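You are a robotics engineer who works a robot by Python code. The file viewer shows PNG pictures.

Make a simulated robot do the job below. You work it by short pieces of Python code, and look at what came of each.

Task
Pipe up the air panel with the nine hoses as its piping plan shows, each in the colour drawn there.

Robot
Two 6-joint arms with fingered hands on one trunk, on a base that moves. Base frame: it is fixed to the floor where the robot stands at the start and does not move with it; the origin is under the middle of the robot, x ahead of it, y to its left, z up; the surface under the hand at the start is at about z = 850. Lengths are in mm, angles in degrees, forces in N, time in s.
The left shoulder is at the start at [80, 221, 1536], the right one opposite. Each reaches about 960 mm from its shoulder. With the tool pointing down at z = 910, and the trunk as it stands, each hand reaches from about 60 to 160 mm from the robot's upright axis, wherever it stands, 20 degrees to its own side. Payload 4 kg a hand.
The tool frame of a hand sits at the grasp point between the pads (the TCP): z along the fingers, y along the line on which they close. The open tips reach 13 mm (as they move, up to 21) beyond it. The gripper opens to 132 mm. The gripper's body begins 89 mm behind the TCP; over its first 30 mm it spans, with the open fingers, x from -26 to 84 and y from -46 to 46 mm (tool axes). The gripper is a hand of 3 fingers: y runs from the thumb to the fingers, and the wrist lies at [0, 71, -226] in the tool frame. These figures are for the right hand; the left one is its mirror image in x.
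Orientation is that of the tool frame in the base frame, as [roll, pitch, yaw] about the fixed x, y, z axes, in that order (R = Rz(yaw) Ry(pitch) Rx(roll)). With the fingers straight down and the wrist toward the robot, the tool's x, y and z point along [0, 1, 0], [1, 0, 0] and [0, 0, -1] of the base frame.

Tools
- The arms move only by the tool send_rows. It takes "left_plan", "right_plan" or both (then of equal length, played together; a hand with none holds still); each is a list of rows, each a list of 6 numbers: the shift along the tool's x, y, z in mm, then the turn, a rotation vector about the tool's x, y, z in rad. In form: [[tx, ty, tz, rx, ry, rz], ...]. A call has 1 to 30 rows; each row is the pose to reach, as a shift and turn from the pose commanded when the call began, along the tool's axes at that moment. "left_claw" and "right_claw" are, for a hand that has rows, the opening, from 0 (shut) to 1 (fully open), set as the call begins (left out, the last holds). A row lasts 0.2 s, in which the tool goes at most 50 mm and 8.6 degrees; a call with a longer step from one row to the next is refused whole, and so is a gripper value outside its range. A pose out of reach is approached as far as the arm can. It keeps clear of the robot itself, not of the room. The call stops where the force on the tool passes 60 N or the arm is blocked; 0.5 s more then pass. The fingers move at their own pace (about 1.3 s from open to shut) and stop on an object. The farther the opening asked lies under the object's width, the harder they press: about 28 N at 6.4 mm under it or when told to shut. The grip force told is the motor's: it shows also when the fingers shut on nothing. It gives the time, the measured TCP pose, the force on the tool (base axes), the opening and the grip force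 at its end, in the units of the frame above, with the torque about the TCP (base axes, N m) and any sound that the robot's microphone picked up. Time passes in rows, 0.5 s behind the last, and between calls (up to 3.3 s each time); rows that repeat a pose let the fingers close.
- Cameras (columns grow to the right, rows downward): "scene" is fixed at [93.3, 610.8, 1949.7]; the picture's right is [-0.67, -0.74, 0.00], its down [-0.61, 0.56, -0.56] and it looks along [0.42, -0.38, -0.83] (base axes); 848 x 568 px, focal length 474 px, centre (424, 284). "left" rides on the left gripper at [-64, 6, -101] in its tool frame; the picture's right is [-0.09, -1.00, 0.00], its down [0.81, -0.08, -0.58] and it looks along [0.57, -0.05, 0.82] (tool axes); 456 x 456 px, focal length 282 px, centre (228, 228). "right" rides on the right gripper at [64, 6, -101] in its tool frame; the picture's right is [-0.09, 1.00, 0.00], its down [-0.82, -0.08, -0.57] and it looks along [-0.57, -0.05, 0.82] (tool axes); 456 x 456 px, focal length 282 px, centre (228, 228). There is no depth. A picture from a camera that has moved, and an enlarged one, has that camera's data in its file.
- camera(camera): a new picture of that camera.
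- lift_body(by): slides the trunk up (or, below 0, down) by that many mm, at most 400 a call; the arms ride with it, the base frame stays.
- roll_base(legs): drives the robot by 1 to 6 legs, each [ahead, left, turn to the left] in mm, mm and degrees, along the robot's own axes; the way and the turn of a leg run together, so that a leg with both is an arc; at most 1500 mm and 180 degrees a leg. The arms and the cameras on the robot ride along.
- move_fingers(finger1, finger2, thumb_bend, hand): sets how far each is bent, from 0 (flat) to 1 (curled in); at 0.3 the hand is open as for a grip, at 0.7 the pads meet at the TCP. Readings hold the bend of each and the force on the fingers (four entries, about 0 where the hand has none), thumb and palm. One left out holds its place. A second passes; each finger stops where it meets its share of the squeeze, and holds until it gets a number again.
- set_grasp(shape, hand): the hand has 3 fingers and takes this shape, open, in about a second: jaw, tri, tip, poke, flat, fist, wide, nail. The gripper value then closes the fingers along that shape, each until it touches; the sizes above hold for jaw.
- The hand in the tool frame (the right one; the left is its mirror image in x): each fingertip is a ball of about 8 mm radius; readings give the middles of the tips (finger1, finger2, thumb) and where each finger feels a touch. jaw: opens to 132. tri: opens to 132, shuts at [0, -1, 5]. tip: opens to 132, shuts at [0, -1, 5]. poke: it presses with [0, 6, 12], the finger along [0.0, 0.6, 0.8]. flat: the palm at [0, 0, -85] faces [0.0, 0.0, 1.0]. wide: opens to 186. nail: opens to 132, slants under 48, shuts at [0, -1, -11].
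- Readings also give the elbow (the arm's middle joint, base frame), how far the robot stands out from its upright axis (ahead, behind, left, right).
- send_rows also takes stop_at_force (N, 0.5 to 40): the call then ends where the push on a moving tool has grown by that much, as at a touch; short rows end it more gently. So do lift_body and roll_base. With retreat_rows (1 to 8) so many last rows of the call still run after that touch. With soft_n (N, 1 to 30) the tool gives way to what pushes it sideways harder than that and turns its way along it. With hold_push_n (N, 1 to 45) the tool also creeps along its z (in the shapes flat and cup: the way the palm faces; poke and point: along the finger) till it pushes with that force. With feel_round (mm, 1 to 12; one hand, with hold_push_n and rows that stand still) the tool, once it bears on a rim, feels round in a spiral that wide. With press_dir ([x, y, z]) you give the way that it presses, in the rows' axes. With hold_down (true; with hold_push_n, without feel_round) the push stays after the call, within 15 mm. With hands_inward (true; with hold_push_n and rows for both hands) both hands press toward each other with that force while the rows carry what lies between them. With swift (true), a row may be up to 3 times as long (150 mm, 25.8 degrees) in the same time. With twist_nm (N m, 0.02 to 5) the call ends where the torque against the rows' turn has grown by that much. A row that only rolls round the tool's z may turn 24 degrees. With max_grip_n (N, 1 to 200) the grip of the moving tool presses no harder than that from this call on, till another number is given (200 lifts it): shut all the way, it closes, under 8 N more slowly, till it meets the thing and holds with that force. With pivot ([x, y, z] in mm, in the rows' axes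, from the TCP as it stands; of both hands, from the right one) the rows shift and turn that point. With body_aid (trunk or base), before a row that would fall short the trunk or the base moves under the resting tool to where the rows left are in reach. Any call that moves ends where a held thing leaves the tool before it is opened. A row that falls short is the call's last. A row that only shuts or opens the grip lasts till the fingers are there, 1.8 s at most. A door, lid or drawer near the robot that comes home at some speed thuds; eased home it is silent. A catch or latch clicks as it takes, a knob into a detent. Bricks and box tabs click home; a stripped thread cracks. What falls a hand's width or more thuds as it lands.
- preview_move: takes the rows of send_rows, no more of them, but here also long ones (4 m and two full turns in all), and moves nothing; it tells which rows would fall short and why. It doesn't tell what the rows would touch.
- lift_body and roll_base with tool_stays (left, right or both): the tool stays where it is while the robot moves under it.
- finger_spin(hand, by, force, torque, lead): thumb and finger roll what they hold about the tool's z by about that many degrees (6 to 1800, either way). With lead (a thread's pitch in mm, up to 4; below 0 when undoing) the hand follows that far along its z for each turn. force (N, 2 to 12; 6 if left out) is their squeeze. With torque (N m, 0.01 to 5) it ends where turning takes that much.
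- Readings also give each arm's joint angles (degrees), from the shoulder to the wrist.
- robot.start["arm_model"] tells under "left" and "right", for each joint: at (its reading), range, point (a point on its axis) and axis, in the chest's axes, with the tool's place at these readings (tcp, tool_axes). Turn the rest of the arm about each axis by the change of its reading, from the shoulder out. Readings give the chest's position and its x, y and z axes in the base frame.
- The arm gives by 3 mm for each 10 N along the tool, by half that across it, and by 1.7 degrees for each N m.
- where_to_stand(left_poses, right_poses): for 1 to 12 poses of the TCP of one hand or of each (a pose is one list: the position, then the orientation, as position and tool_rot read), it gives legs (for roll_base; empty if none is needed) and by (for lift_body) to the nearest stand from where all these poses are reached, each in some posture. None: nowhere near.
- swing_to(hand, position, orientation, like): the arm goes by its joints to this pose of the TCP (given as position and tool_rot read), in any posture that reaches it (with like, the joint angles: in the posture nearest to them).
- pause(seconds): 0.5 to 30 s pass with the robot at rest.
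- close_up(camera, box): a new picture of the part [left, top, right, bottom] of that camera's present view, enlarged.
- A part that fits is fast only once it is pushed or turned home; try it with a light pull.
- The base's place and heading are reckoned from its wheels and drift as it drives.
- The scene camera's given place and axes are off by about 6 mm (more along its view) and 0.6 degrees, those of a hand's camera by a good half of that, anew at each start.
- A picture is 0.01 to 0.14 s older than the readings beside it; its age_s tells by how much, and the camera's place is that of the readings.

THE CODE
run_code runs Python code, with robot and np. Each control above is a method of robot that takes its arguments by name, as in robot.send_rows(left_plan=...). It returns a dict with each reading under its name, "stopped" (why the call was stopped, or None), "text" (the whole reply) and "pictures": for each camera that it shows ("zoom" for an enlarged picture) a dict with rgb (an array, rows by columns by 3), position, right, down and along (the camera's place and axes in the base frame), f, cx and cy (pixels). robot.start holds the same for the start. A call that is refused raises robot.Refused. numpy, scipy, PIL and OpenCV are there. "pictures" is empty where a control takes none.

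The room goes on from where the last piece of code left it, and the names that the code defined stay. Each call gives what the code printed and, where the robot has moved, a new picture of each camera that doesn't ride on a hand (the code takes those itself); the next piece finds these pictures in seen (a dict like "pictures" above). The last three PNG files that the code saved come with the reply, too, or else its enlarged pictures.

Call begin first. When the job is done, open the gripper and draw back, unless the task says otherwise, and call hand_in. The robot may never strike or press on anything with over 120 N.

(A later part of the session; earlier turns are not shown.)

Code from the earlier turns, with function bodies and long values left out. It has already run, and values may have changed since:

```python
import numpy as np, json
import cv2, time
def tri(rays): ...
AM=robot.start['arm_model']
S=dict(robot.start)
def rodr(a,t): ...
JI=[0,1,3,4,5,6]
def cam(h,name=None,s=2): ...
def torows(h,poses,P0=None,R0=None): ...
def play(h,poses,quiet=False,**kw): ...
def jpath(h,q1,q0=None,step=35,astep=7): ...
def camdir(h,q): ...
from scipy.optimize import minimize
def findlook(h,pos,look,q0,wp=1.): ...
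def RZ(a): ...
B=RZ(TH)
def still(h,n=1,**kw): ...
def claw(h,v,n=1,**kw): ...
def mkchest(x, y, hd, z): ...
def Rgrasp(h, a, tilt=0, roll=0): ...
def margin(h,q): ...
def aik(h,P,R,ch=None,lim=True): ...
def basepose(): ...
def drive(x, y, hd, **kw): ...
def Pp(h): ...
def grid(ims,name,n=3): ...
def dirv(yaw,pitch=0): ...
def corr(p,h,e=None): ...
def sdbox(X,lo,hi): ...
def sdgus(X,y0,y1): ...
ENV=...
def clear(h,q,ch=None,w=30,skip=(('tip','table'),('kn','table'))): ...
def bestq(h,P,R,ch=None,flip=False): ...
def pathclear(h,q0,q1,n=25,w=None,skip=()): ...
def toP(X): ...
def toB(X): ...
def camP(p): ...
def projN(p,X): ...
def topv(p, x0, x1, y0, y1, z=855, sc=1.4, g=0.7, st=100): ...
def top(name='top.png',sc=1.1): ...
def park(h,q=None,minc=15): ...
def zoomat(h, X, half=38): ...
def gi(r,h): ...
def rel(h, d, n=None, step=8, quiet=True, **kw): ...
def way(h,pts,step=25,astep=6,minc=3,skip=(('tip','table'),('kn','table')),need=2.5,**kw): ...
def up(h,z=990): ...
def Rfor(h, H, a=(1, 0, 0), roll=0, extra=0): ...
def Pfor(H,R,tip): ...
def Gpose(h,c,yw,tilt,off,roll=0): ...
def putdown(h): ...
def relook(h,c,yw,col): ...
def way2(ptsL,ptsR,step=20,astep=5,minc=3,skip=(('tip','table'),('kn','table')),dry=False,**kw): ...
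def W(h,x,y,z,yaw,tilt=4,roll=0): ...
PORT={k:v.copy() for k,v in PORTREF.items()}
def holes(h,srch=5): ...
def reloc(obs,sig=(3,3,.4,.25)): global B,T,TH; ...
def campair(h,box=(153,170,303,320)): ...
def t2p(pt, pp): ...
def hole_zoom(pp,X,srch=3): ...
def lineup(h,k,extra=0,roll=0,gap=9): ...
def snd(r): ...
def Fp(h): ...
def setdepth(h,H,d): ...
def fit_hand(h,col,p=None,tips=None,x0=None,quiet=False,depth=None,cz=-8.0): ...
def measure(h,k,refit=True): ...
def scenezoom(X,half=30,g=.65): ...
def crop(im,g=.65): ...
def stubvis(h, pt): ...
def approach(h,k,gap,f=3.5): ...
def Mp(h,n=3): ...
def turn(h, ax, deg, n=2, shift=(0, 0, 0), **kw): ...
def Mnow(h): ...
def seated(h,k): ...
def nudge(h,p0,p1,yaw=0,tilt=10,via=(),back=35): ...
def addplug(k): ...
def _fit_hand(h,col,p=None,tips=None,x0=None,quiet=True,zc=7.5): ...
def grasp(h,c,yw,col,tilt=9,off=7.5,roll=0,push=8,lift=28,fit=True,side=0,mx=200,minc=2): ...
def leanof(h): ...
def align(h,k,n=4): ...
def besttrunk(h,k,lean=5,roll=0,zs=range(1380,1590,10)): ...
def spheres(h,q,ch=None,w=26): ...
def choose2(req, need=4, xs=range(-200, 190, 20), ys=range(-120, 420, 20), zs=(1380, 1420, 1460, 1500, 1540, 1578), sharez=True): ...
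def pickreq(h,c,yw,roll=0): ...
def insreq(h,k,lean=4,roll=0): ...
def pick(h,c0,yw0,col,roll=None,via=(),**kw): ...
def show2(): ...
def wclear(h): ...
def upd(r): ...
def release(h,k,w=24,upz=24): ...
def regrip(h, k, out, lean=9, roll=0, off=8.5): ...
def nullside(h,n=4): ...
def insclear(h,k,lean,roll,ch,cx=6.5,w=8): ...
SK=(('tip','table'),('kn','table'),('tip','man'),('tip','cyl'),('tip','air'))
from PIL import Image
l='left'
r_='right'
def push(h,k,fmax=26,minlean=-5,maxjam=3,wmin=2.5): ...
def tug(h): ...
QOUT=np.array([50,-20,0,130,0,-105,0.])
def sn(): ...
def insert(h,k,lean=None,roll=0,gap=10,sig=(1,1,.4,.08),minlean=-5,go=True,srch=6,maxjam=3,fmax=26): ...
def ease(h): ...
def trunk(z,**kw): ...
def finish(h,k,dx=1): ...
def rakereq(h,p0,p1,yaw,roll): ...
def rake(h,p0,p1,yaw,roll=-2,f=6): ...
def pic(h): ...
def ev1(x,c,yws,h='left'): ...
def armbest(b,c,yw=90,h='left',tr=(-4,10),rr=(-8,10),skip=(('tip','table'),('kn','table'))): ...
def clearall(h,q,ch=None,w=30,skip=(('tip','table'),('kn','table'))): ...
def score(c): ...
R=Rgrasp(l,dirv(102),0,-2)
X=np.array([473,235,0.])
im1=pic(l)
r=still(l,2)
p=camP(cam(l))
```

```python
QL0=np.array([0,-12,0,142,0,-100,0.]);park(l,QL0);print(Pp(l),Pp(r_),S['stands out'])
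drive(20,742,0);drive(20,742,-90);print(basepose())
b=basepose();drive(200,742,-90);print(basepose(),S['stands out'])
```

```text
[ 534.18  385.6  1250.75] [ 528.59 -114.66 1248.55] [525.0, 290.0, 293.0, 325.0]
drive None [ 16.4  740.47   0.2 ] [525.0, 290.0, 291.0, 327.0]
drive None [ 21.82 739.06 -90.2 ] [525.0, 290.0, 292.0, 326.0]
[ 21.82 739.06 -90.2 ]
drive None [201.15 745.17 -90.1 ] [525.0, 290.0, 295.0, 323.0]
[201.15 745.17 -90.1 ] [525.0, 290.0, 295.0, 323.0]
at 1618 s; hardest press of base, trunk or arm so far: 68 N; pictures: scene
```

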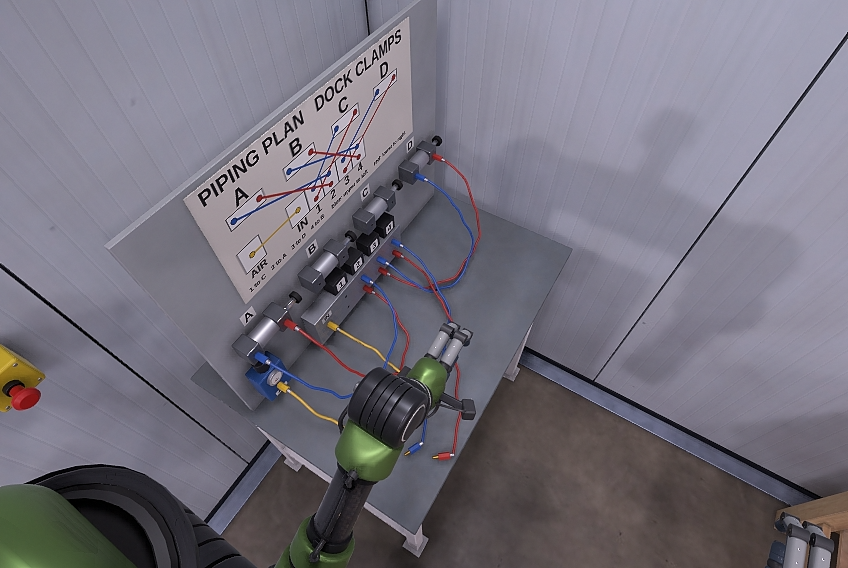

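```python
def overlay(p,extra=()):
    im=(255*(p['rgb']/255)**.7).astype(np.uint8).copy();sc=2;im=cv2.resize(im,None,fx=sc,fy=sc,interpolation=cv2.INTER_CUBIC)
    def ln(A,Bq,col):
        X=np.linspace(A,Bq,40);ok=(X-p['position'])@p['along']>30;uv=projN(p,X[ok])
        for u in uv:
            if np.all(np.abs(u)<3000):cv2.circle(im,(int(u[0]*sc),int(u[1]*sc)),1,col,-1)
    def box(lo,hi,col):
        for i in range(3):
            for a in(0,1):
                for b in(0,1):
                    A=np.zeros(3);j,k=[(1,2),(0,2),(0,1)][i];A[j]=(lo,hi)[a][j];A[k]=(lo,hi)[b][k];Bq=A.copy();A[i]=lo[i];Bq[i]=hi[i];ln(A,Bq,col)
    for k in('panel','table','estop'):box(*ENV[k],(0,255,0))
    for y in(398,412):ln(np.array([838,y,1343.]),np.array([993,y,850.]),(255,255,0))
    for k,X in PORT.items():
        if (X-p['position'])@p['along']>30:
            u=projN(p,X);cv2.circle(im,(int(u[0]*sc),int(u[1]*sc)),5,(255,0,255),1)
    for A,Bq,col in extra:ln(np.array(A,float),np.array(Bq,float),col)
    return im
p=camP(corr(cam(l),l));print(p['position'],p['along']);Image.fromarray(overlay(p)).save('a.png')
```

```text
[ 354.95  314.82 1290.  ] [ 0.58 -0.74 -0.34]
at 1618 s; hardest press of base, trunk or arm so far: 68 N; pictures: a.png
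```

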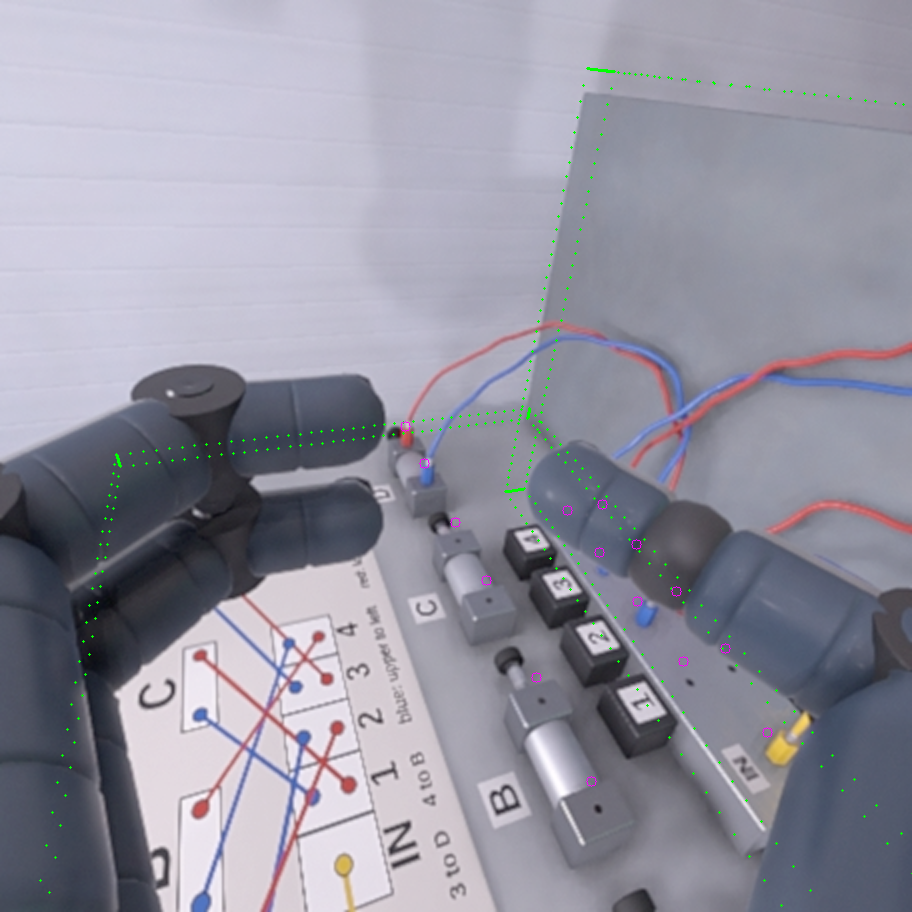

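```python
pb=corr(cam(l),l)
o={k:np.array(v)/2 for k,v in dict(BL=(597,808),BR=(542,701),CL=(489,600),CR=(458,541),u1=(690,683),l1=(732,668)).items()}
reloc([(pb,o)],(30,30,.5,2));print(basepose())
def zholes(h,ks,srch=8,half=60):
    out=[]
    for k in ks:
        try:zp=zoomat(h,PORT[k],half)
        except Exception as e:continue
        out.append((k,zp))
    return out
```

```text
reloc [12.69 14.02  0.1   1.  ] [['BL', 'BR', 'CL', 'CR', 'u1', 'l1']] res 1.1
[200.64 741.29 -91.11]
at 1618 s; hardest press of base, trunk or arm so far: 68 N; pictures: none, as the robot has not moved
```

```python
def lookat(h,pos,tgt,q0=None,minc=40,wp=1.):
    pos=np.array(pos,float);q=findlook(h,toB(pos),B@(np.array(tgt,float)-pos),np.array(S[h+'_joint angles']) if q0 is None else np.array(q0,float),wp)
    park(h,q,minc);still(h,1);p=camP(corr(cam(h),h));print('cam',p['position'],p['along'],q.round());return p
claw(l,1,2)
pA=lookat(l,[640,640,1200],[700,760,0],q0=[70,-12,0,120,0,-110,0])
pB=lookat(l,[620,950,1200],[720,850,0])
circ=lambda c,r,z:[((c[0]+r*np.cos(a),c[1]+r*np.sin(a),z),(c[0]+r*np.cos(a+.01),c[1]+r*np.sin(a+.01),z),(255,0,0)) for a in np.arange(0,6.28,.2)]
ex=circ((747,1168),128,280)
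Image.fromarray(overlay(pA,ex)).save('a.png');Image.fromarray(overlay(pB,ex)).save('b.png')
```

```text
cam [ 545.93  364.49 1249.93] [ 0.76 -0.13 -0.63] [103. -47.   0. 139.  40. -66.  59.]
cam [ 547.61  366.01 1250.24] [ 0.76 -0.12 -0.63] [103. -29.   0. 135. -23. -62. 168.]
at 1623 s; hardest press of base, trunk or arm so far: 68 N; pictures: scene, a.png, b.png
```

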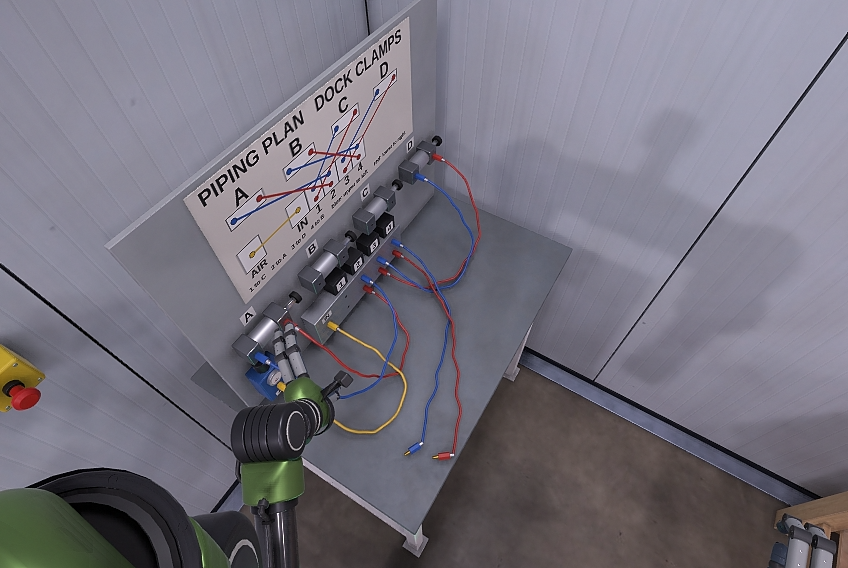

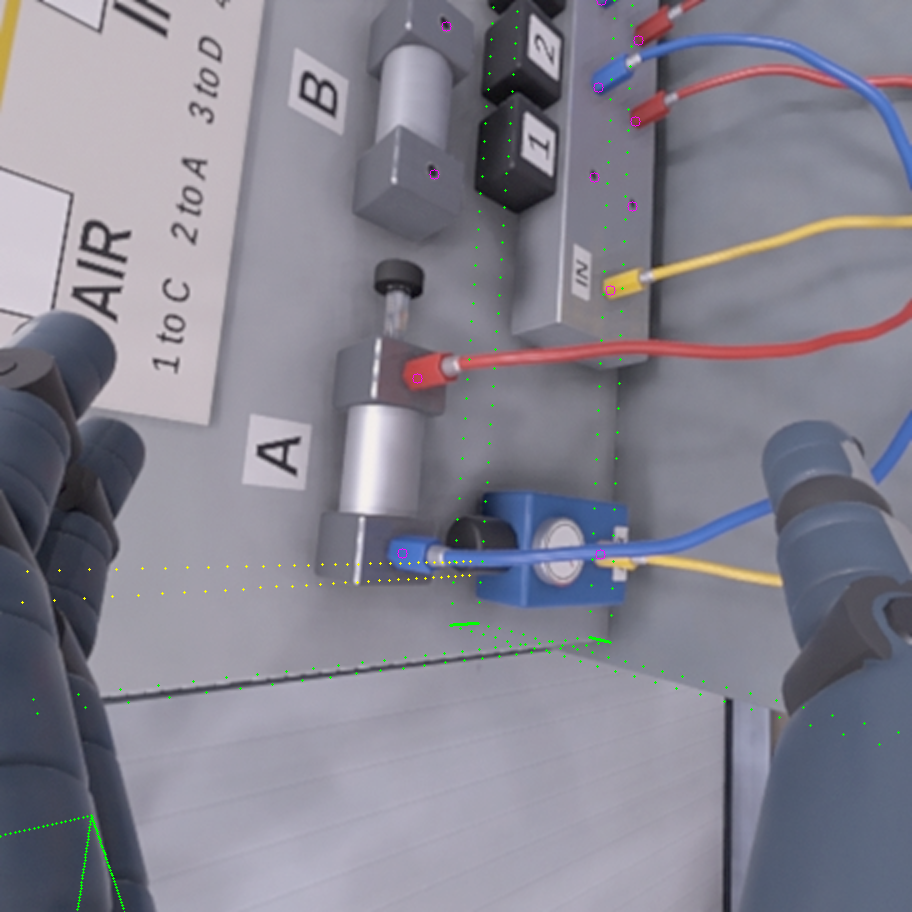

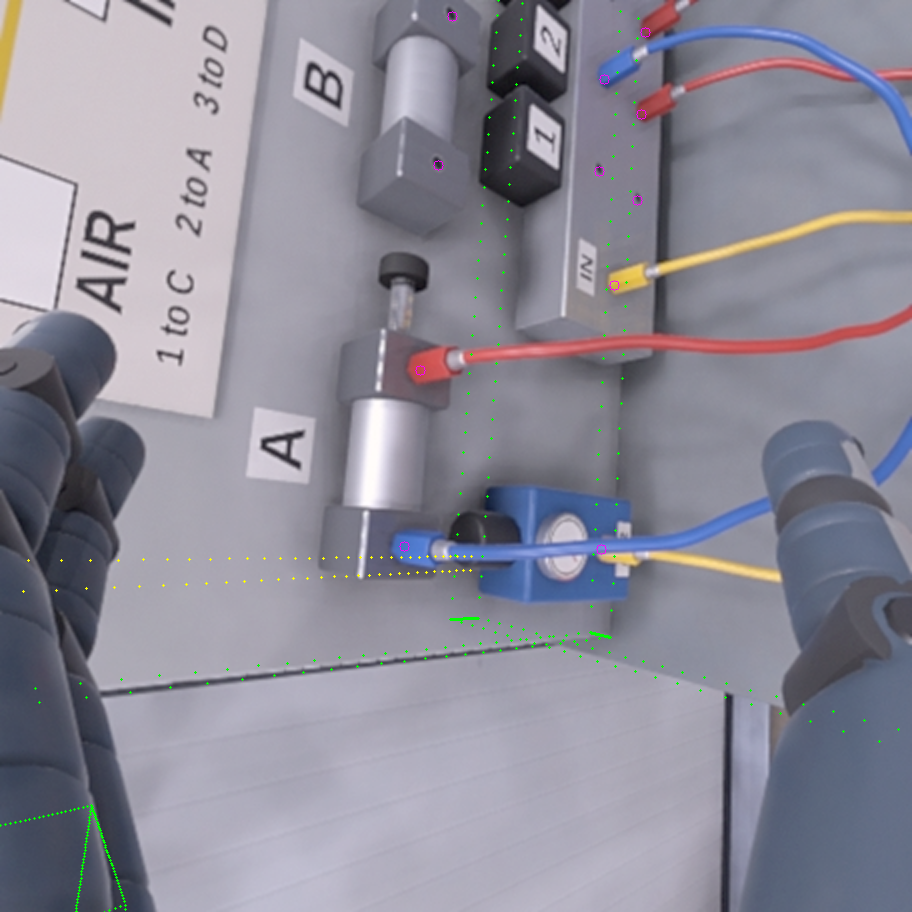

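```python
r=still(l,1);print(r['left_joint angles'],r['left_elbow'],r['hardest press of base, trunk or arm so far'] if 'hardest press of base, trunk or arm so far' in r else '',r['text'][-200:])
ob=holes(l,5);print(ob[1].keys());reloc([ob,(pb,o)],(3,3,.4,.3))
def prev(h,poses):
    n=len(poses);idx=np.unique(np.linspace(0,n-1,min(n,30)).round().astype(int))
    return robot.preview_move(**{h+'_plan':torows(h,[poses[i] for i in idx])})['text'].split('\n')[0]
print(prev(l,jpath(l,[103,-47,0,139,40,-66,59])))
print(prev(l,jpath(l,[85,5,0,110,0,-110,0])))
```

```text
[39.9, -25.9, 0.0, 140.8, 15.3, -86.7, 23.3] [103.8, 829.2, 1224.4] 68 N 25.0]
chest position: [-20.5, 772.3, 1578.2]
chest axes: [[0.2837, -0.9589, -0.0008], [0.9589, 0.2837, 0.0001], [0.0002, -0.0008, 1.0]]
hardest press of base, trunk or arm so far: 68 N
stops so far: 1
dict_keys(['BL', 'u1', 'l1'])
reloc [-0.1  -0.53  0.23  0.04] [['BL', 'u1', 'l1'], ['BL', 'BR', 'CL', 'CR', 'u1', 'l1']] res 1.3
left hand would fall short: row 1, 2, 3, 4, 5, 6, 7, 8, 9, 10, 11, 12, 13, 14, 15 (row 1: the arm would meet the robot's body; short by 30.0 mm and 7.0 degrees; another posture of the arm reaches the last pose; with body_aid the robot looks for a place from which the rows are in reach)
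every row is in reach
at 1623 s; hardest press of base, trunk or arm so far: 68 N; pictures: scene
```

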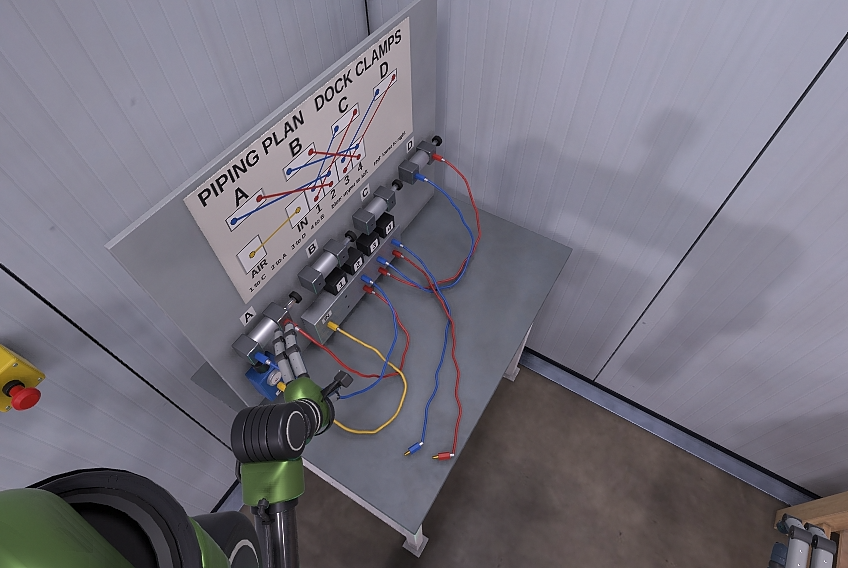

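```python
def findlook2(h,pos,tgt,q0,wp=.3,q2min=-8,minc=60):
    pos=np.array(pos,float);tgt=np.array(tgt,float);rg=np.array(AM[h]['range'],float)[JI];rg[1,0]=q2min-4
    def full(x):
        q=np.zeros(7);q[JI]=x;return q
    def c(x):
        q=full(x);o,a,d,P=camdir(h,q);o=toP(o);a=B.T@a;lk=tgt-o;lk/=np.linalg.norm(lk)
        L,N=spheres(h,q,None,100);dd=min([(sdbox(L[:,:3],*ENV[k])-L[:,3]).min() for k in('panel','table','wall','estop','cyl')]+[(sdgus(L[:,:3],398,412)-L[:,3]).min()])
        return wp*np.sum((o-pos)**2)/1e4+30*np.sum((a-lk)**2)+2e-5*np.sum((q-q0)**2)+max(0,minc-dd)**2*.01
    r=minimize(c,np.array(q0,float)[JI],bounds=[(a+4,b-4) for a,b in rg]);return full(r.x)
def safego(h,q,minc=30,via=()):
    qs=[np.array(S[h+'_joint angles'],float)]+[np.array(v,float) for v in via]+[np.array(q,float)];poses=[]
    c=min(pathclear(h,a,b) for a,b in zip(qs[:-1],qs[1:]))
    if c[0]<minc:raise Exception('clearance %s'%(c,))
    for a,b in zip(qs[:-1],qs[1:]):poses+=jpath(h,b,a)
    t=prev(h,poses)
    if 'every row' not in t:raise Exception(t)
    r=play(h,poses,quiet=True);e=np.abs(np.array(S[h+'_joint angles'])-qs[-1]).max()
    if e>4:print('joint miss',S[h+'_joint angles'],qs[-1])
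    return c
def lookat(h,pos,tgt,q0=None,minc=30,via=(),**kw):
    q=findlook2(h,pos,tgt,np.array(S[h+'_joint angles'] if q0 is None else q0,float),**kw)
    c=safego(h,q,minc,via);still(h,1);p=camP(corr(cam(h),h));print('cam',p['position'],p['along'],q.round(),c);return p
pA=lookat(l,[700,620,1200],[700,700,0],q0=[85,-5,0,115,0,-110,0],via=[[40,-8,0,138,10,-105,10]])
Image.fromarray(overlay(pA,ex)).save('a.png')
```

```text
Traceback (most recent call last):
  File "code192", line 23, in <module>
    pA=lookat(l,[700,620,1200],[700,700,0],q0=[85,-5,0,115,0,-110,0],via=[[40,-8,0,138,10,-105,10]])
  File "code192", line 22, in lookat
    c=safego(h,q,minc,via);still(h,1);p=camP(corr(cam(h),h));print('cam',p['position'],p['along'],q.round(),c);return p
  File "code192", line 13, in safego
    if c[0]<minc:raise Exception('clearance %s'%(c,))
                 ^^^^^^^^^^^^^^^^^^^^^^^^^^^^^^^^^^^^
Exception: clearance (-16.9, 'tip', 'panel')
at 1623 s; hardest press of base, trunk or arm so far: 68 N; pictures: none, as the robot has not moved
```

```python
drive(70,742,-90)
pA=lookat(l,[640,620,1200],[660,720,0],q0=[85,-5,0,115,0,-110,0],via=[[40,-8,0,138,10,-105,10]])
Image.fromarray(overlay(pA,ex)).save('a.png')
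```

```text
drive None [ 72.92 742.57 -89.85] [518.0, 290.0, 507.0, 328.0]
cam [ 675.13  612.69 1179.88] [-0.    0.08 -1.  ] [ 102.   -8.    0.  115.   46. -111.   44.] (91.4, 'tip', 'panel')
at 1630 s; hardest press of base, trunk or arm so far: 68 N; pictures: scene, a.png
```

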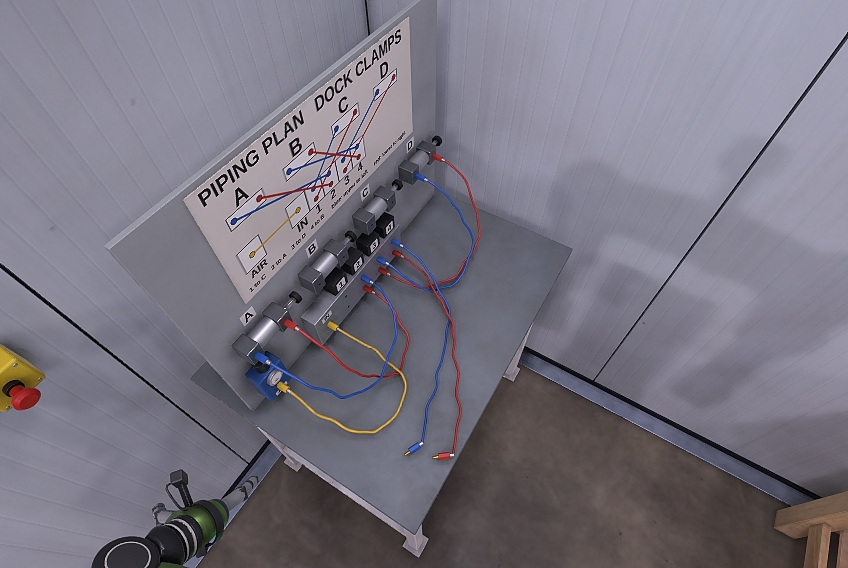

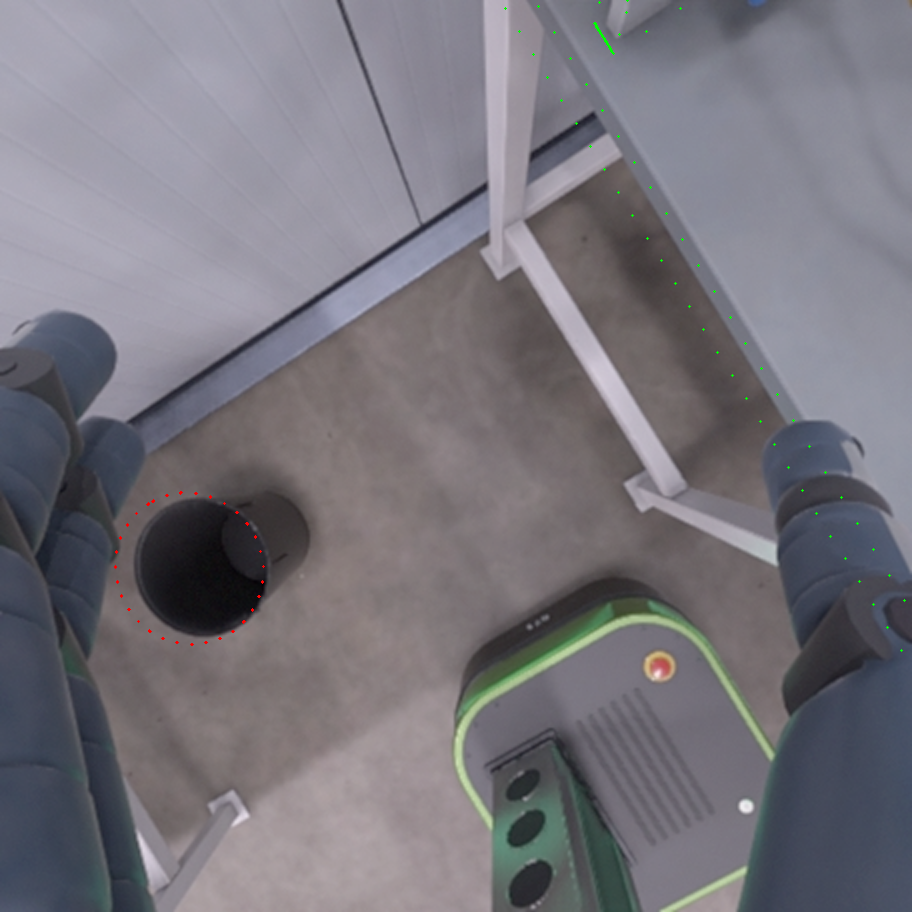

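```python
def onz(p,u,v,z,s=2):
    d=p['along']+p['right']*(u/s-p['cx'])/p['f']+p['down']*(v/s-p['cy'])/p['f'];return p['position']+d*(z-p['position'][2])/d[2]
print('feet',[onz(pA,*uv,5).round() for uv in((625,485),(641,511),(482,252),(499,279))])
print('bucket bottom',[onz(pA,*uv,0).round() for uv in((310,537),(265,491),(298,568),(296,505),(223,537))])
for z in(200,240,280):
    P=np.array([onz(pA,*uv,z) for uv in((271,566),(203,498),(135,566),(203,637),(251,615),(251,518))]);A=np.c_[2*P[:,:2],np.ones(len(P))];s=np.linalg.lstsq(A,(P[:,:2]**2).sum(1),rcond=None)[0];print(z,s[:2].round(),np.sqrt(s[2]+s[0]**2+s[1]**2).round())
for z in(100,150,200):print('bar',z,[onz(pA,*uv,z).round() for uv in((505,235),(662,497))])
print('skirt',[onz(pA,*uv,0).round() for uv in((150,453),(320,340),(485,233))])
b=basepose();R2=RZ(np.radians(b[2]))[:2,:2]
for z in(0,100,200,280):print('base',z,[(R2.T@(onz(pA,*uv,z)[:2]-b[:2])).round() for uv in((520,620),(600,580),(650,592),(720,660),(765,735),(455,730),(470,665),(490,828))])
Image.fromarray(topv(pA,-50,1120,350,1400,z=0,sc=.85)).save('a.png')
```

```text
feet [array([438., 444.,   5.]), array([375., 444.,   5.]), array([999., 442.,   5.]), array([934., 442.,   5.])]
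bucket bottom [array([ 689., 1070.,    0.]), array([ 824., 1101.,    0.]), array([ 645., 1129.,    0.]), array([ 763., 1059.,    0.]), array([ 789., 1236.,    0.])]
200 [ 743. 1193.] 128.0
240 [ 741. 1170.] 122.0
280 [ 738. 1146.] 117.0
bar 100 [array([976., 403., 100.]), array([402., 411., 100.])]
bar 150 [array([963., 413., 150.]), array([415., 421., 150.])]
bar 200 [array([949., 423., 200.]), array([427., 430., 200.])]
skirt [array([1029., 1276.,    0.]), array([1032.,  825.,    0.]), array([1030.,  416.,    0.])]
base 0 [array([-34., 232.]), array([153., 220.]), array([228., 146.]), array([276., -49.]), array([ 273., -231.]), array([-280.,   99.]), array([-177.,  204.]), array([-329., -122.])]
base 100 [array([-20., 264.]), array([151., 252.]), array([220., 184.]), array([264.,   6.]), array([ 261., -160.]), array([-245.,  142.]), array([-151.,  237.]), array([-290.,  -61.])]
base 200 [array([ -6., 295.]), array([149., 284.]), array([211., 223.]), array([251.,  61.]), array([249., -90.]), array([-210.,  184.]), array([-124.,  271.]), array([-251.,    0.])]
base 280 [array([  5., 320.]), array([148., 310.]), array([205., 254.]), array([242., 105.]), array([239., -33.]), array([-182.,  218.]), array([-104.,  298.]), array([-220.,   49.])]
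at 1630 s; hardest press of base, trunk or arm so far: 68 N; pictures: a.png
```

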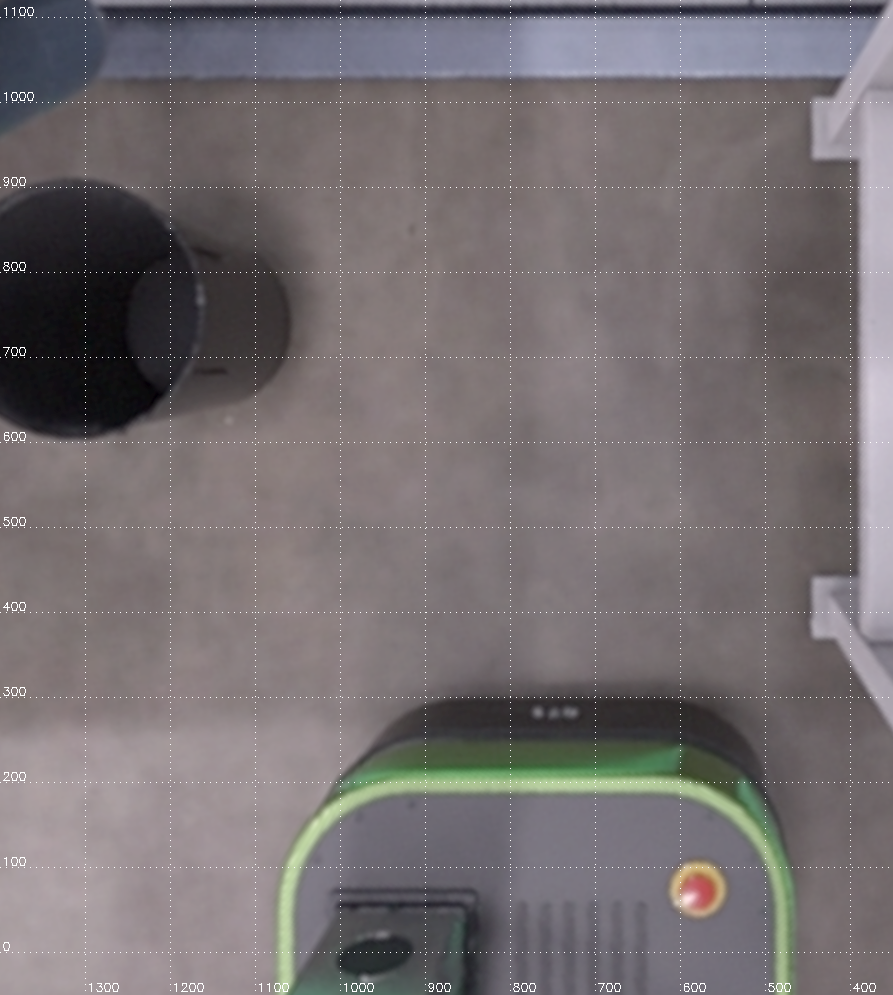

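```python
pA=lookat(l,[620,560,1250],[1000,662,1204],minc=30)
Image.fromarray(overlay(pA)).save('a.png')
pB=lookat(l,[700,700,1600],[1000,662,1204],minc=30,q2min=0)
Image.fromarray(overlay(pB)).save('b.png')
```

```text
cam [ 649.49  555.09 1276.6 ] [ 0.94  0.27 -0.2 ] [ 86.  -8.   0. 136.   3. -94. -20.] (111.2, 'tip', 'panel')
cam [ 730.16  672.22 1575.24] [ 0.6  -0.02 -0.8 ] [103.  20.   0. 143.  50. -94.  88.] (114.2, 'tip', 'panel')
at 1638 s; hardest press of base, trunk or arm so far: 68 N; pictures: scene, a.png, b.png
```

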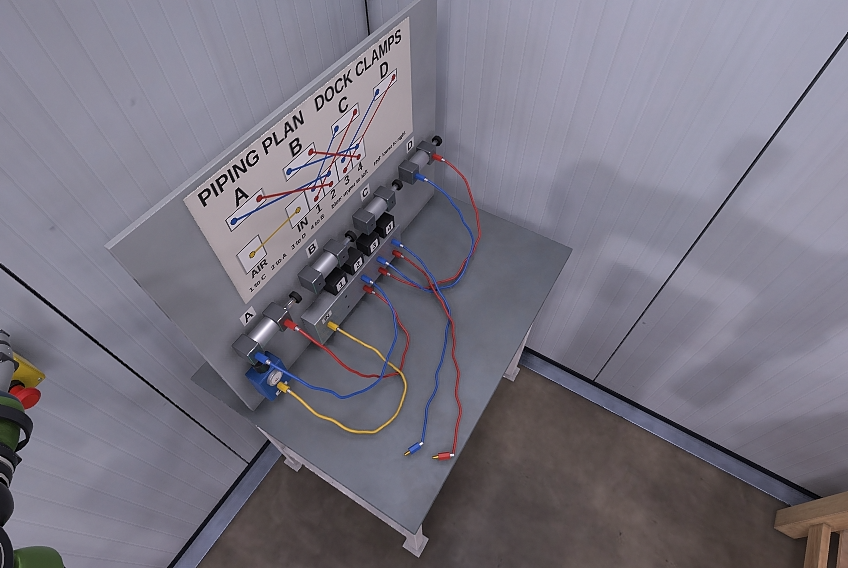

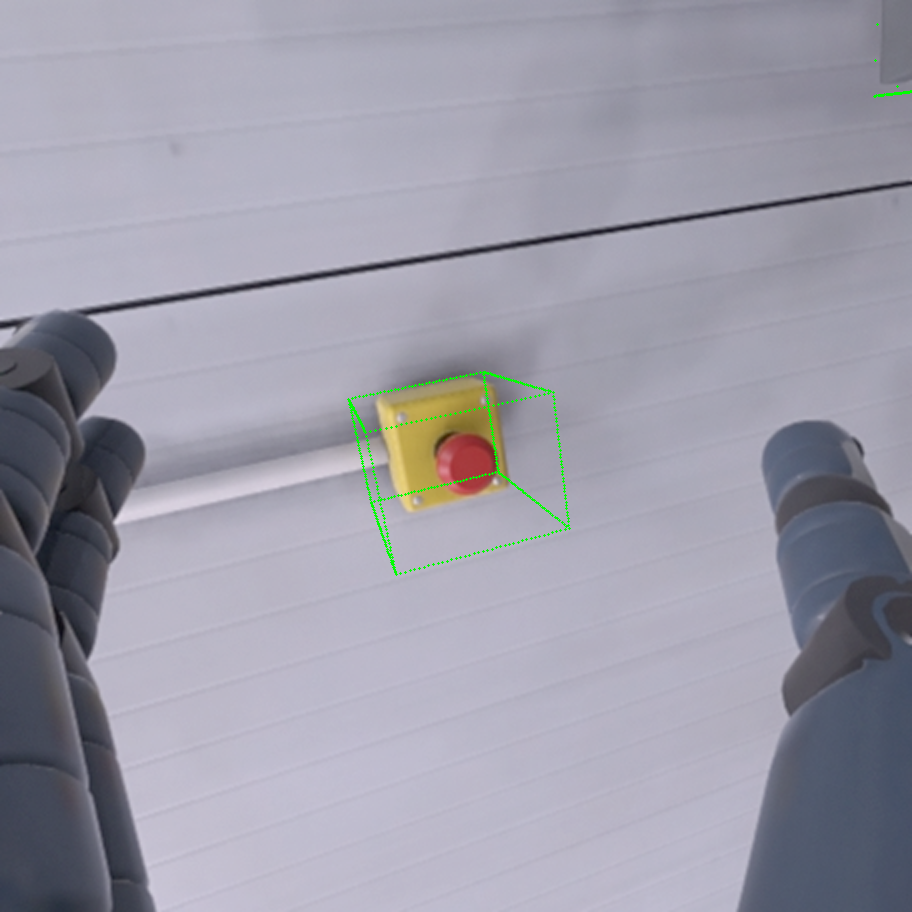

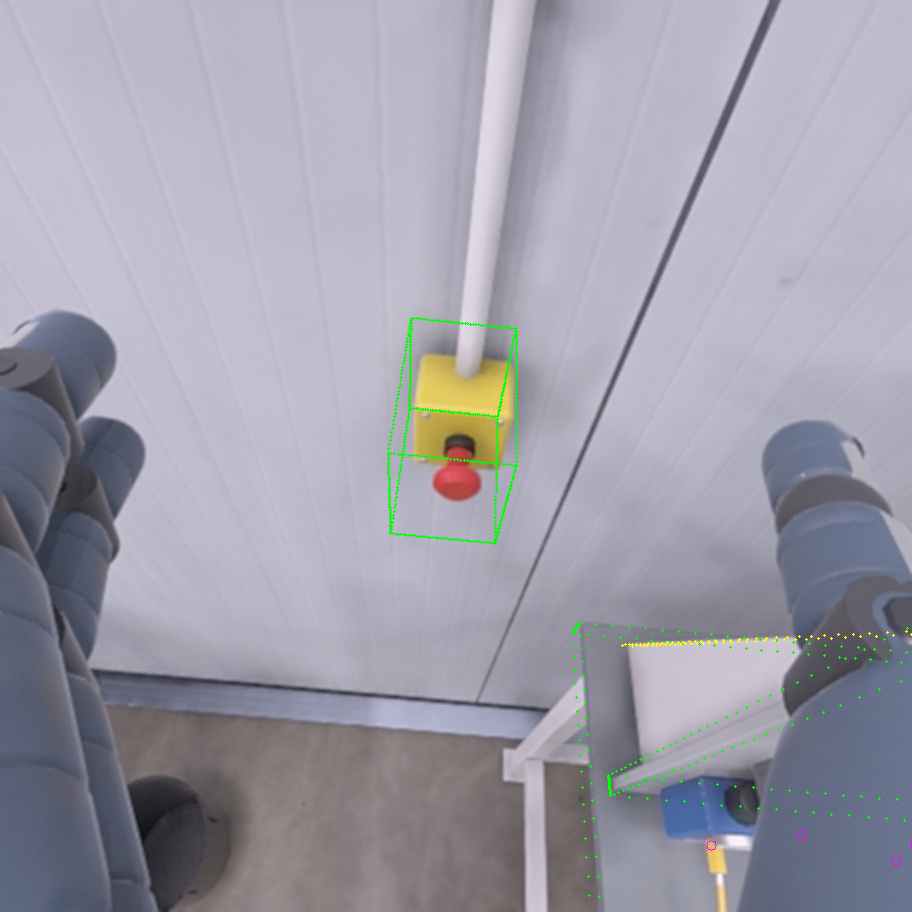

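```python
def rayp(p,u,v,s=2):
    d=p['along']+p['right']*(u/s-p['cx'])/p['f']+p['down']*(v/s-p['cy'])/p['f'];return p['position'],d/np.linalg.norm(d)
for n,a,b_ in (('knob front',(471,467),(457,487)),('screw top -y',(402,417),(499,422)),('screw top +y',(418,499),(425,414)),('screw bot +y',(496,481),(422,459)),('wall spot',(176,149),(786,281)),('conduit',(385,454),(468,372))):
    X,e=tri([rayp(pA,*a),rayp(pB,*b_)]);print(n,X.round(),np.round(e,1))
pC=lookat(l,[560,600,1900],[700,450,3000],minc=30,q2min=20,q0=[80,70,0,90,0,0,0])
Image.fromarray(overlay(pC)).save('a.png')
```

```text
knob front [ 983.  659. 1199.] [0.8 0.8]
screw top -y [1030.  629. 1230.] [0.7 0.7]
screw top +y [1030.  689. 1230.] [0.3 0.3]
screw bot +y [1029.  690. 1171.] [0.6 0.6]
wall spot [1102.  430. 1337.] [0.1 0.1]
conduit [1068.  659. 1244.] [1.4 1.4]
cam [ 559.88  578.8  1907.88] [ 0.12 -0.12  0.99] [103.  75.   0. 127.  64. -65. -22.] (148.4, 'tip', 'panel')
at 1643 s; hardest press of base, trunk or arm so far: 68 N; pictures: scene, a.png
```

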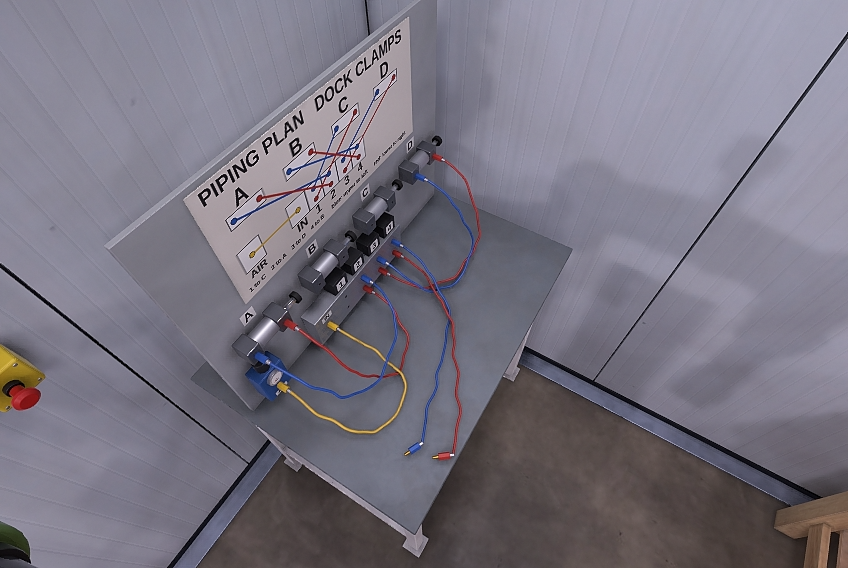

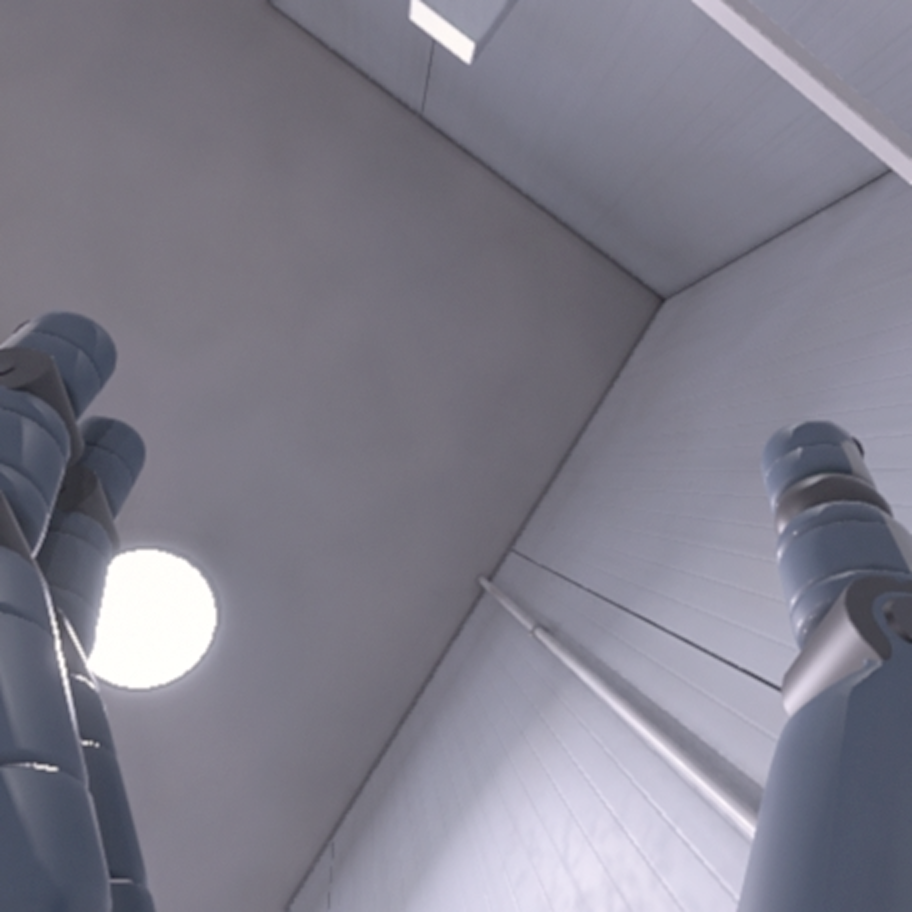

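```python
ENV['estop']=((980,636,1176),(1030,682,1222));ENV['ebox']=((1027,616,1156),(1105,702,1243));ENV['conduit']=((1055,645,1240),(1105,673,4000));ENV['wall']=((1099,-2000,0),(1300,3000,4000))
def clearall(h,q,ch=None,w=30,skip=(('tip','table'),('kn','table'))):
    L,N=spheres(h,q,ch,w);X=L[:,:3];N=np.array(N)
    D={k:sdbox(X,*b) for k,b in ENV.items() if k in('panel','table','wall','estop','ebox','conduit')};D['gus']=sdgus(X,398,412);out={}
    for k,d in D.items():
        d=d-L[:,3]
        for a,b in skip:
            if b==k or b=='*':d=np.where(N==a,1e9,d)
        i=np.argmin(d);out[k]=(round(float(d[i])),str(N[i]))
    return out
def short(c):return ' '.join('%s %d%s'%(k,v[0],v[1][:2]) for k,v in c.items() if v[0]<70)
for bx in (680,700,720,740,760):
  print('base x',bx)
  for ty,tilt in ((200,0),(200,9),(250,9),(288,9),(288,14),(330,9),(330,20),(355,20),(355,35)):
    best=(-999,)
    for z in (1500,1540,1560,1585):
        ch=mkchest(bx,735,-90,z)
        for tx in (930,940,950,960):
          G,Rg=Gpose(l,np.array([tx,ty,857.]),90,tilt,7,0)
          for q in aik(l,toB(G),Rg,ch,False):
            if min(margin(l,q),(q[3]-26)*.5)<2 or q[5]>0:continue
            c=clearall(l,q,ch,w=26);s=score(c)
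            if s>best[0]:best=(s,z,tx,short(c))
    print('  ',ty,tilt,best)
```

```text
base x 680
   200 0 (25, 1585, 950, 'panel 40el wall 26wr gus 25fo')
   200 9 (16, 1560, 950, 'panel 41kn wall 25wr gus 16el')
   250 9 (25, 1585, 950, 'panel 41kn wall 25wr gus 26fo')
   288 9 (19, 1585, 940, 'panel 31kn wall 35wr estop 34el ebox 49el gus 26fo')
   288 14 (24, 1585, 950, 'panel 41kn wall 25wr estop 56el ebox 61el gus 24fo')
   330 9 (-3, 1500, 930, 'panel 21kn wall 44wr estop 12up ebox 48el gus 8fo')
   330 20 (23, 1585, 950, 'panel 41kn table 64ca wall 25wr estop 38el ebox 49el gus 28fo')
   355 20 (1, 1585, 930, 'panel 21kn table 64ca wall 44wr estop 16el ebox 42el gus 21fo')
   355 35 (24, 1585, 950, 'panel 41kn table 37ca wall 24wr gus 28fo')
base x 700
   200 0 (30, 1585, 940, 'panel 31kn wall 36wr conduit 56sh gus 30fo')
   200 9 (25, 1560, 950, 'panel 41kn wall 25wr conduit 56sh gus 26el')
   250 9 (27, 1585, 940, 'panel 31kn wall 35wr estop 69el conduit 56sh ebox 66el gus 27fo')
   288 9 (11, 1585, 960, 'panel 51kn wall 15wr estop 26el conduit 56sh ebox 34el gus 42fo')
   288 14 (28, 1585, 940, 'panel 31kn wall 35wr estop 46el conduit 56sh ebox 50el gus 28fo')
   330 9 (-21, 1500, 930, 'panel 21kn wall 44wr estop -6up conduit 56sh ebox 32el gus 15fo')
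   330 20 (14, 1585, 960, 'panel 51kn table 64ca wall 14wr estop 30el conduit 56sh ebox 36el gus 41fo')
   355 20 (-10, 1585, 960, 'panel 51kn table 64ca wall 14wr estop 5el conduit 56sh ebox 23el gus 33ti')
   355 35 (28, 1585, 940, 'panel 31kn table 37ca wall 34wr conduit 56sh gus 28fo')
base x 720
   200 0 (31, 1585, 940, 'panel 31kn wall 35wr conduit 36sh gus 39fo')
   200 9 (31, 1560, 940, 'panel 31kn wall 35wr conduit 36sh gus 32el')
   250 9 (31, 1585, 940, 'panel 31kn wall 35wr estop 63el conduit 36sh ebox 57el gus 36fo')
   288 9 (4, 1585, 960, 'panel 51kn wall 15wr estop 19el conduit 36sh ebox 21el gus 50fo')
   288 14 (25, 1585, 940, 'panel 31kn wall 34wr estop 40el conduit 36sh ebox 39el gus 36fo')
   330 9 (-37, 1585, 960, 'panel 51kn wall 15wr estop -22el conduit 36sh ebox 3el gus 51fo')
   330 20 (7, 1585, 960, 'panel 51kn table 64ca wall 14wr estop 22el conduit 36sh ebox 24el gus 50fo')
   355 20 (-19, 1585, 960, 'panel 51kn table 64ca wall 14wr estop -4el conduit 36sh ebox 8el gus 33ti')
   355 35 (31, 1585, 940, 'panel 31kn table 37ca wall 34wr conduit 36sh ebox 66el gus 34kn')
base x 740
   200 0 (16, 1540, 930, 'panel 21kn wall 44wr estop 43up conduit 16sh ebox 38up gus 28fo')
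   200 9 (16, 1500, 930, 'panel 21kn wall 44wr estop 46up conduit 16sh ebox 38up gus 21fo')
   250 9 (16, 1560, 930, 'panel 21kn wall 44wr estop 41el conduit 16sh ebox 34up gus 33fo')
   288 9 (-1, 1585, 960, 'panel 51kn wall 15wr estop 14el conduit 16sh ebox 10el gus 59fo')
   288 14 (16, 1585, 930, 'panel 21kn wall 44wr estop 35el conduit 16sh ebox 30el gus 41fo')
   330 9 (-47, 1585, 960, 'panel 51kn wall 15wr estop -32el conduit 16sh ebox -13el gus 56ti')
   330 20 (2, 1585, 960, 'panel 51kn table 64ca wall 14wr estop 17el conduit 16sh ebox 12el gus 58ti')
   355 20 (-26, 1585, 960, 'panel 51kn table 64ca wall 14wr estop -11el conduit 16sh ebox -6el gus 33ti')
   355 35 (16, 1560, 930, 'panel 21kn table 37ca wall 44wr estop 45up conduit 16sh ebox 37up gus 32fo')
base x 760
   200 0 (-4, 1500, 930, 'panel 21kn wall 40sh estop 15up conduit -4sh ebox 6up gus 29fo')
   200 9 (-4, 1500, 930, 'panel 21kn wall 40sh estop 45up conduit -4sh ebox 29up gus 31fo')
   250 9 (-4, 1540, 930, 'panel 21kn wall 40sh estop 26up conduit -4sh ebox 17up gus 39fo')
   288 9 (-4, 1585, 960, 'panel 51kn wall 14wr estop 11el conduit -4sh ebox 0el gus 67fo')
   288 14 (-4, 1560, 930, 'panel 21kn wall 40sh estop 19el conduit -4sh ebox 10up gus 46fo')
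   330 9 (-50, 1585, 960, 'panel 51kn wall 14wr estop -35el conduit -4sh ebox -29el gus 56ti')
   330 20 (-4, 1585, 930, 'panel 21kn table 64ca wall 40sh estop 12el conduit -4sh ebox 5el gus 49fo')
   355 20 (-29, 1585, 960, 'panel 51kn table 64ca wall 14wr estop -14el conduit -4sh ebox -19el gus 33ti')
   355 35 (-4, 1540, 930, 'panel 21kn table 37ca wall 40sh estop 26up conduit -4sh ebox 17up gus 34kn')
at 1643 s; hardest press of base, trunk or arm so far: 68 N; pictures: none, as the robot has not moved
```

```python
BS=(705,735,-90);chS=mkchest(*BS,1585)
def arc(G,Rg,th,piv=np.array([0,655,1585.])):
    Rx=rodr(np.array([1.,0,0]),np.radians(-th));return Rx@(G-piv)+piv,B@Rx@B.T@Rg
G0=np.array([942,200,900.]);R0=Rgrasp(l,dirv(90),4,0)
for th in range(0,85,8):
    P,R=arc(G0,R0,th);q=bestq(l,P,R,chS);print(th,P.round(),q.round(),short(clearall(l,q,chS,w=26)),'|',short(clearall(l,q,chS,w=132)))
P,R=arc(G0,R0,76);QUP=bestq(l,P,R,chS)
print(min(clear(l,QUP,mkchest(x,735,-90,1578),w=26) for x in range(70,730,20)))
```

```text
0 [942. 200. 900.] [ 11.  19.   0.  57.  39. -89.  76.] panel 33kn wall 33wr estop 67el conduit 51sh ebox 64el gus 35fo | panel 18kn wall 33wr estop 67el conduit 51sh ebox 64el gus 35fo
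8 [942. 109. 970.] [  9.  27.   0.  57.  40. -88.  76.] panel 33kn wall 33wr conduit 51sh gus 30el | panel 18kn wall 33wr conduit 51sh gus 30el
16 [ 942.   29. 1052.] [  9.  35.   0.  57.  41. -88.  77.] panel 33kn wall 32wr conduit 51sh gus 33el | panel 18kn wall 32wr conduit 51sh gus 33el
24 [ 942.  -39. 1144.] [  8.  43.   0.  57.  42. -87.  77.] panel 33kn wall 32wr conduit 51sh gus 48el | panel 18kn wall 32wr conduit 51sh gus 48el
32 [ 942.  -94. 1245.] [  8.  51.   0.  57.  43. -87.  78.] panel 33kn wall 32wr conduit 51sh | panel 18kn wall 32wr conduit 51sh
40 [ 942. -134. 1353.] [  8.  59.   0.  57.  44. -87.  78.] panel 33kn wall 32wr conduit 51sh | panel 18kn wall 32wr conduit 51sh
48 [ 942. -159. 1465.] [  8.  66.   0.  57.  45. -86.  78.] panel 54kn wall 32wr conduit 51sh | panel 22ti wall 32wr conduit 51sh
56 [ 942. -167. 1579.] [  8.  74.   0.  57.  46. -86.  79.] wall 32wr conduit 51sh | wall 32wr conduit 51sh
64 [ 942. -160. 1694.] [  8.  82.   0.  57.  47. -85.  79.] wall 32wr conduit 51sh | wall 32wr conduit 51sh
72 [ 942. -137. 1806.] [  9.  90.   0.  57.  48. -85.  80.] wall 32wr conduit 51sh | wall 32wr conduit 51sh
80 [ 942.  -99. 1914.] [  9.  98.   0.  57.  49. -84.  80.] wall 32wr conduit 51sh | wall 32wr conduit 51sh
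(-4.6, 'upper', 'gus')
at 1643 s; hardest press of base, trunk or arm so far: 68 N; pictures: none, as the robot has not moved
```

```python
print(QUP)
for x in range(70,730,60):print(x,clear(l,QUP,mkchest(x,735,-90,1578),w=26))
L,N=spheres(l,QUP,mkchest(600,735,-90,1578),26)
for a,n in list(zip(L,N))[:14]:print(n,a.round())
```

```text
[  8.91  93.91   0.    57.01  48.7  -84.64  79.83]
70 (348.0, 'kn', 'rwall')
130 (348.0, 'kn', 'rwall')
190 (306.4, 'elbow', 'gus')
250 (249.3, 'elbow', 'gus')
310 (193.4, 'elbow', 'gus')
370 (138.5, 'upper', 'gus')
430 (80.3, 'upper', 'gus')
490 (20.3, 'upper', 'gus')
550 (0.5, 'upper', 'gus')
610 (54.3, 'upper', 'gus')
670 (67.3, 'wrist', 'wall')
shoulder [ 819.  658. 1578.   80.]
upper [ 837.  548. 1598.   60.]
upper [ 848.  475. 1611.   60.]
upper [ 860.  401. 1623.   60.]
upper [ 868.  346. 1633.   60.]
elbow [ 877.  291. 1643.   72.]
fore [ 884.  249. 1681.   55.]
fore [ 890.  206. 1720.   44.]
fore [ 894.  184. 1761.   34.]
fore [ 897.  162. 1802.   34.]
fore [ 901.  139. 1842.   40.]
fore [ 904.  117. 1883.   44.]
wrist [ 908.   95. 1924.   39.]
wrist [ 923.   84. 1916.   39.]
at 1643 s; hardest press of base, trunk or arm so far: 68 N; pictures: none, as the robot has not moved
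```

```python
def sdgus(X,y0,y1):
    n=np.array([490,154.])/np.hypot(490,154)
    d=np.stack([(X[:,0]-993)*n[0]+(X[:,2]-850)*n[1],830-X[:,0],np.maximum(y0-X[:,1],X[:,1]-y1),850-X[:,2]],1)
    return np.maximum(np.linalg.norm(np.maximum(d,0),axis=1)+np.minimum(d.max(1),0),X[:,2]-1350)
print(min(clear(l,QUP,mkchest(x,735,-90,1578),w=26) for x in range(70,730,20)))
claw(l,26/132,2)
print(safego(l,QUP,via=[[50,85,0,90,55,-75,30]]),S['left_joint angles'])
trunk(1585)
b=basepose();p=lookat(r_,[b[0]-160,260,1290],[b[0]+230,60,1020],q0=[12,-5,0,130,0,-90,100],q2min=-15)
print(S['stands out'],min(clear(r_,S['right_joint angles'],mkchest(x,735,-90,1585),w=26) for x in range(70,730,20)))
Image.fromarray(overlay(p)).save('a.png')
```

```text
(27.3, 'wrist', 'wall')
(145.2, 'elbow', 'gus') [9.1, 93.4, 0.0, 59.7, 48.8, -86.3, 81.3]
cam [ -94.4   247.24 1302.31] [ 0.76 -0.35 -0.55] [-12. -15.   0. 129.  37. -28. 138.] (501.1, 'kn', 'table')
[859.0, 290.0, 370.0, 305.0] (154.2, 'kn', 'pAR')
at 1660 s; hardest press of base, trunk or arm so far: 68 N; pictures: scene, a.png
```

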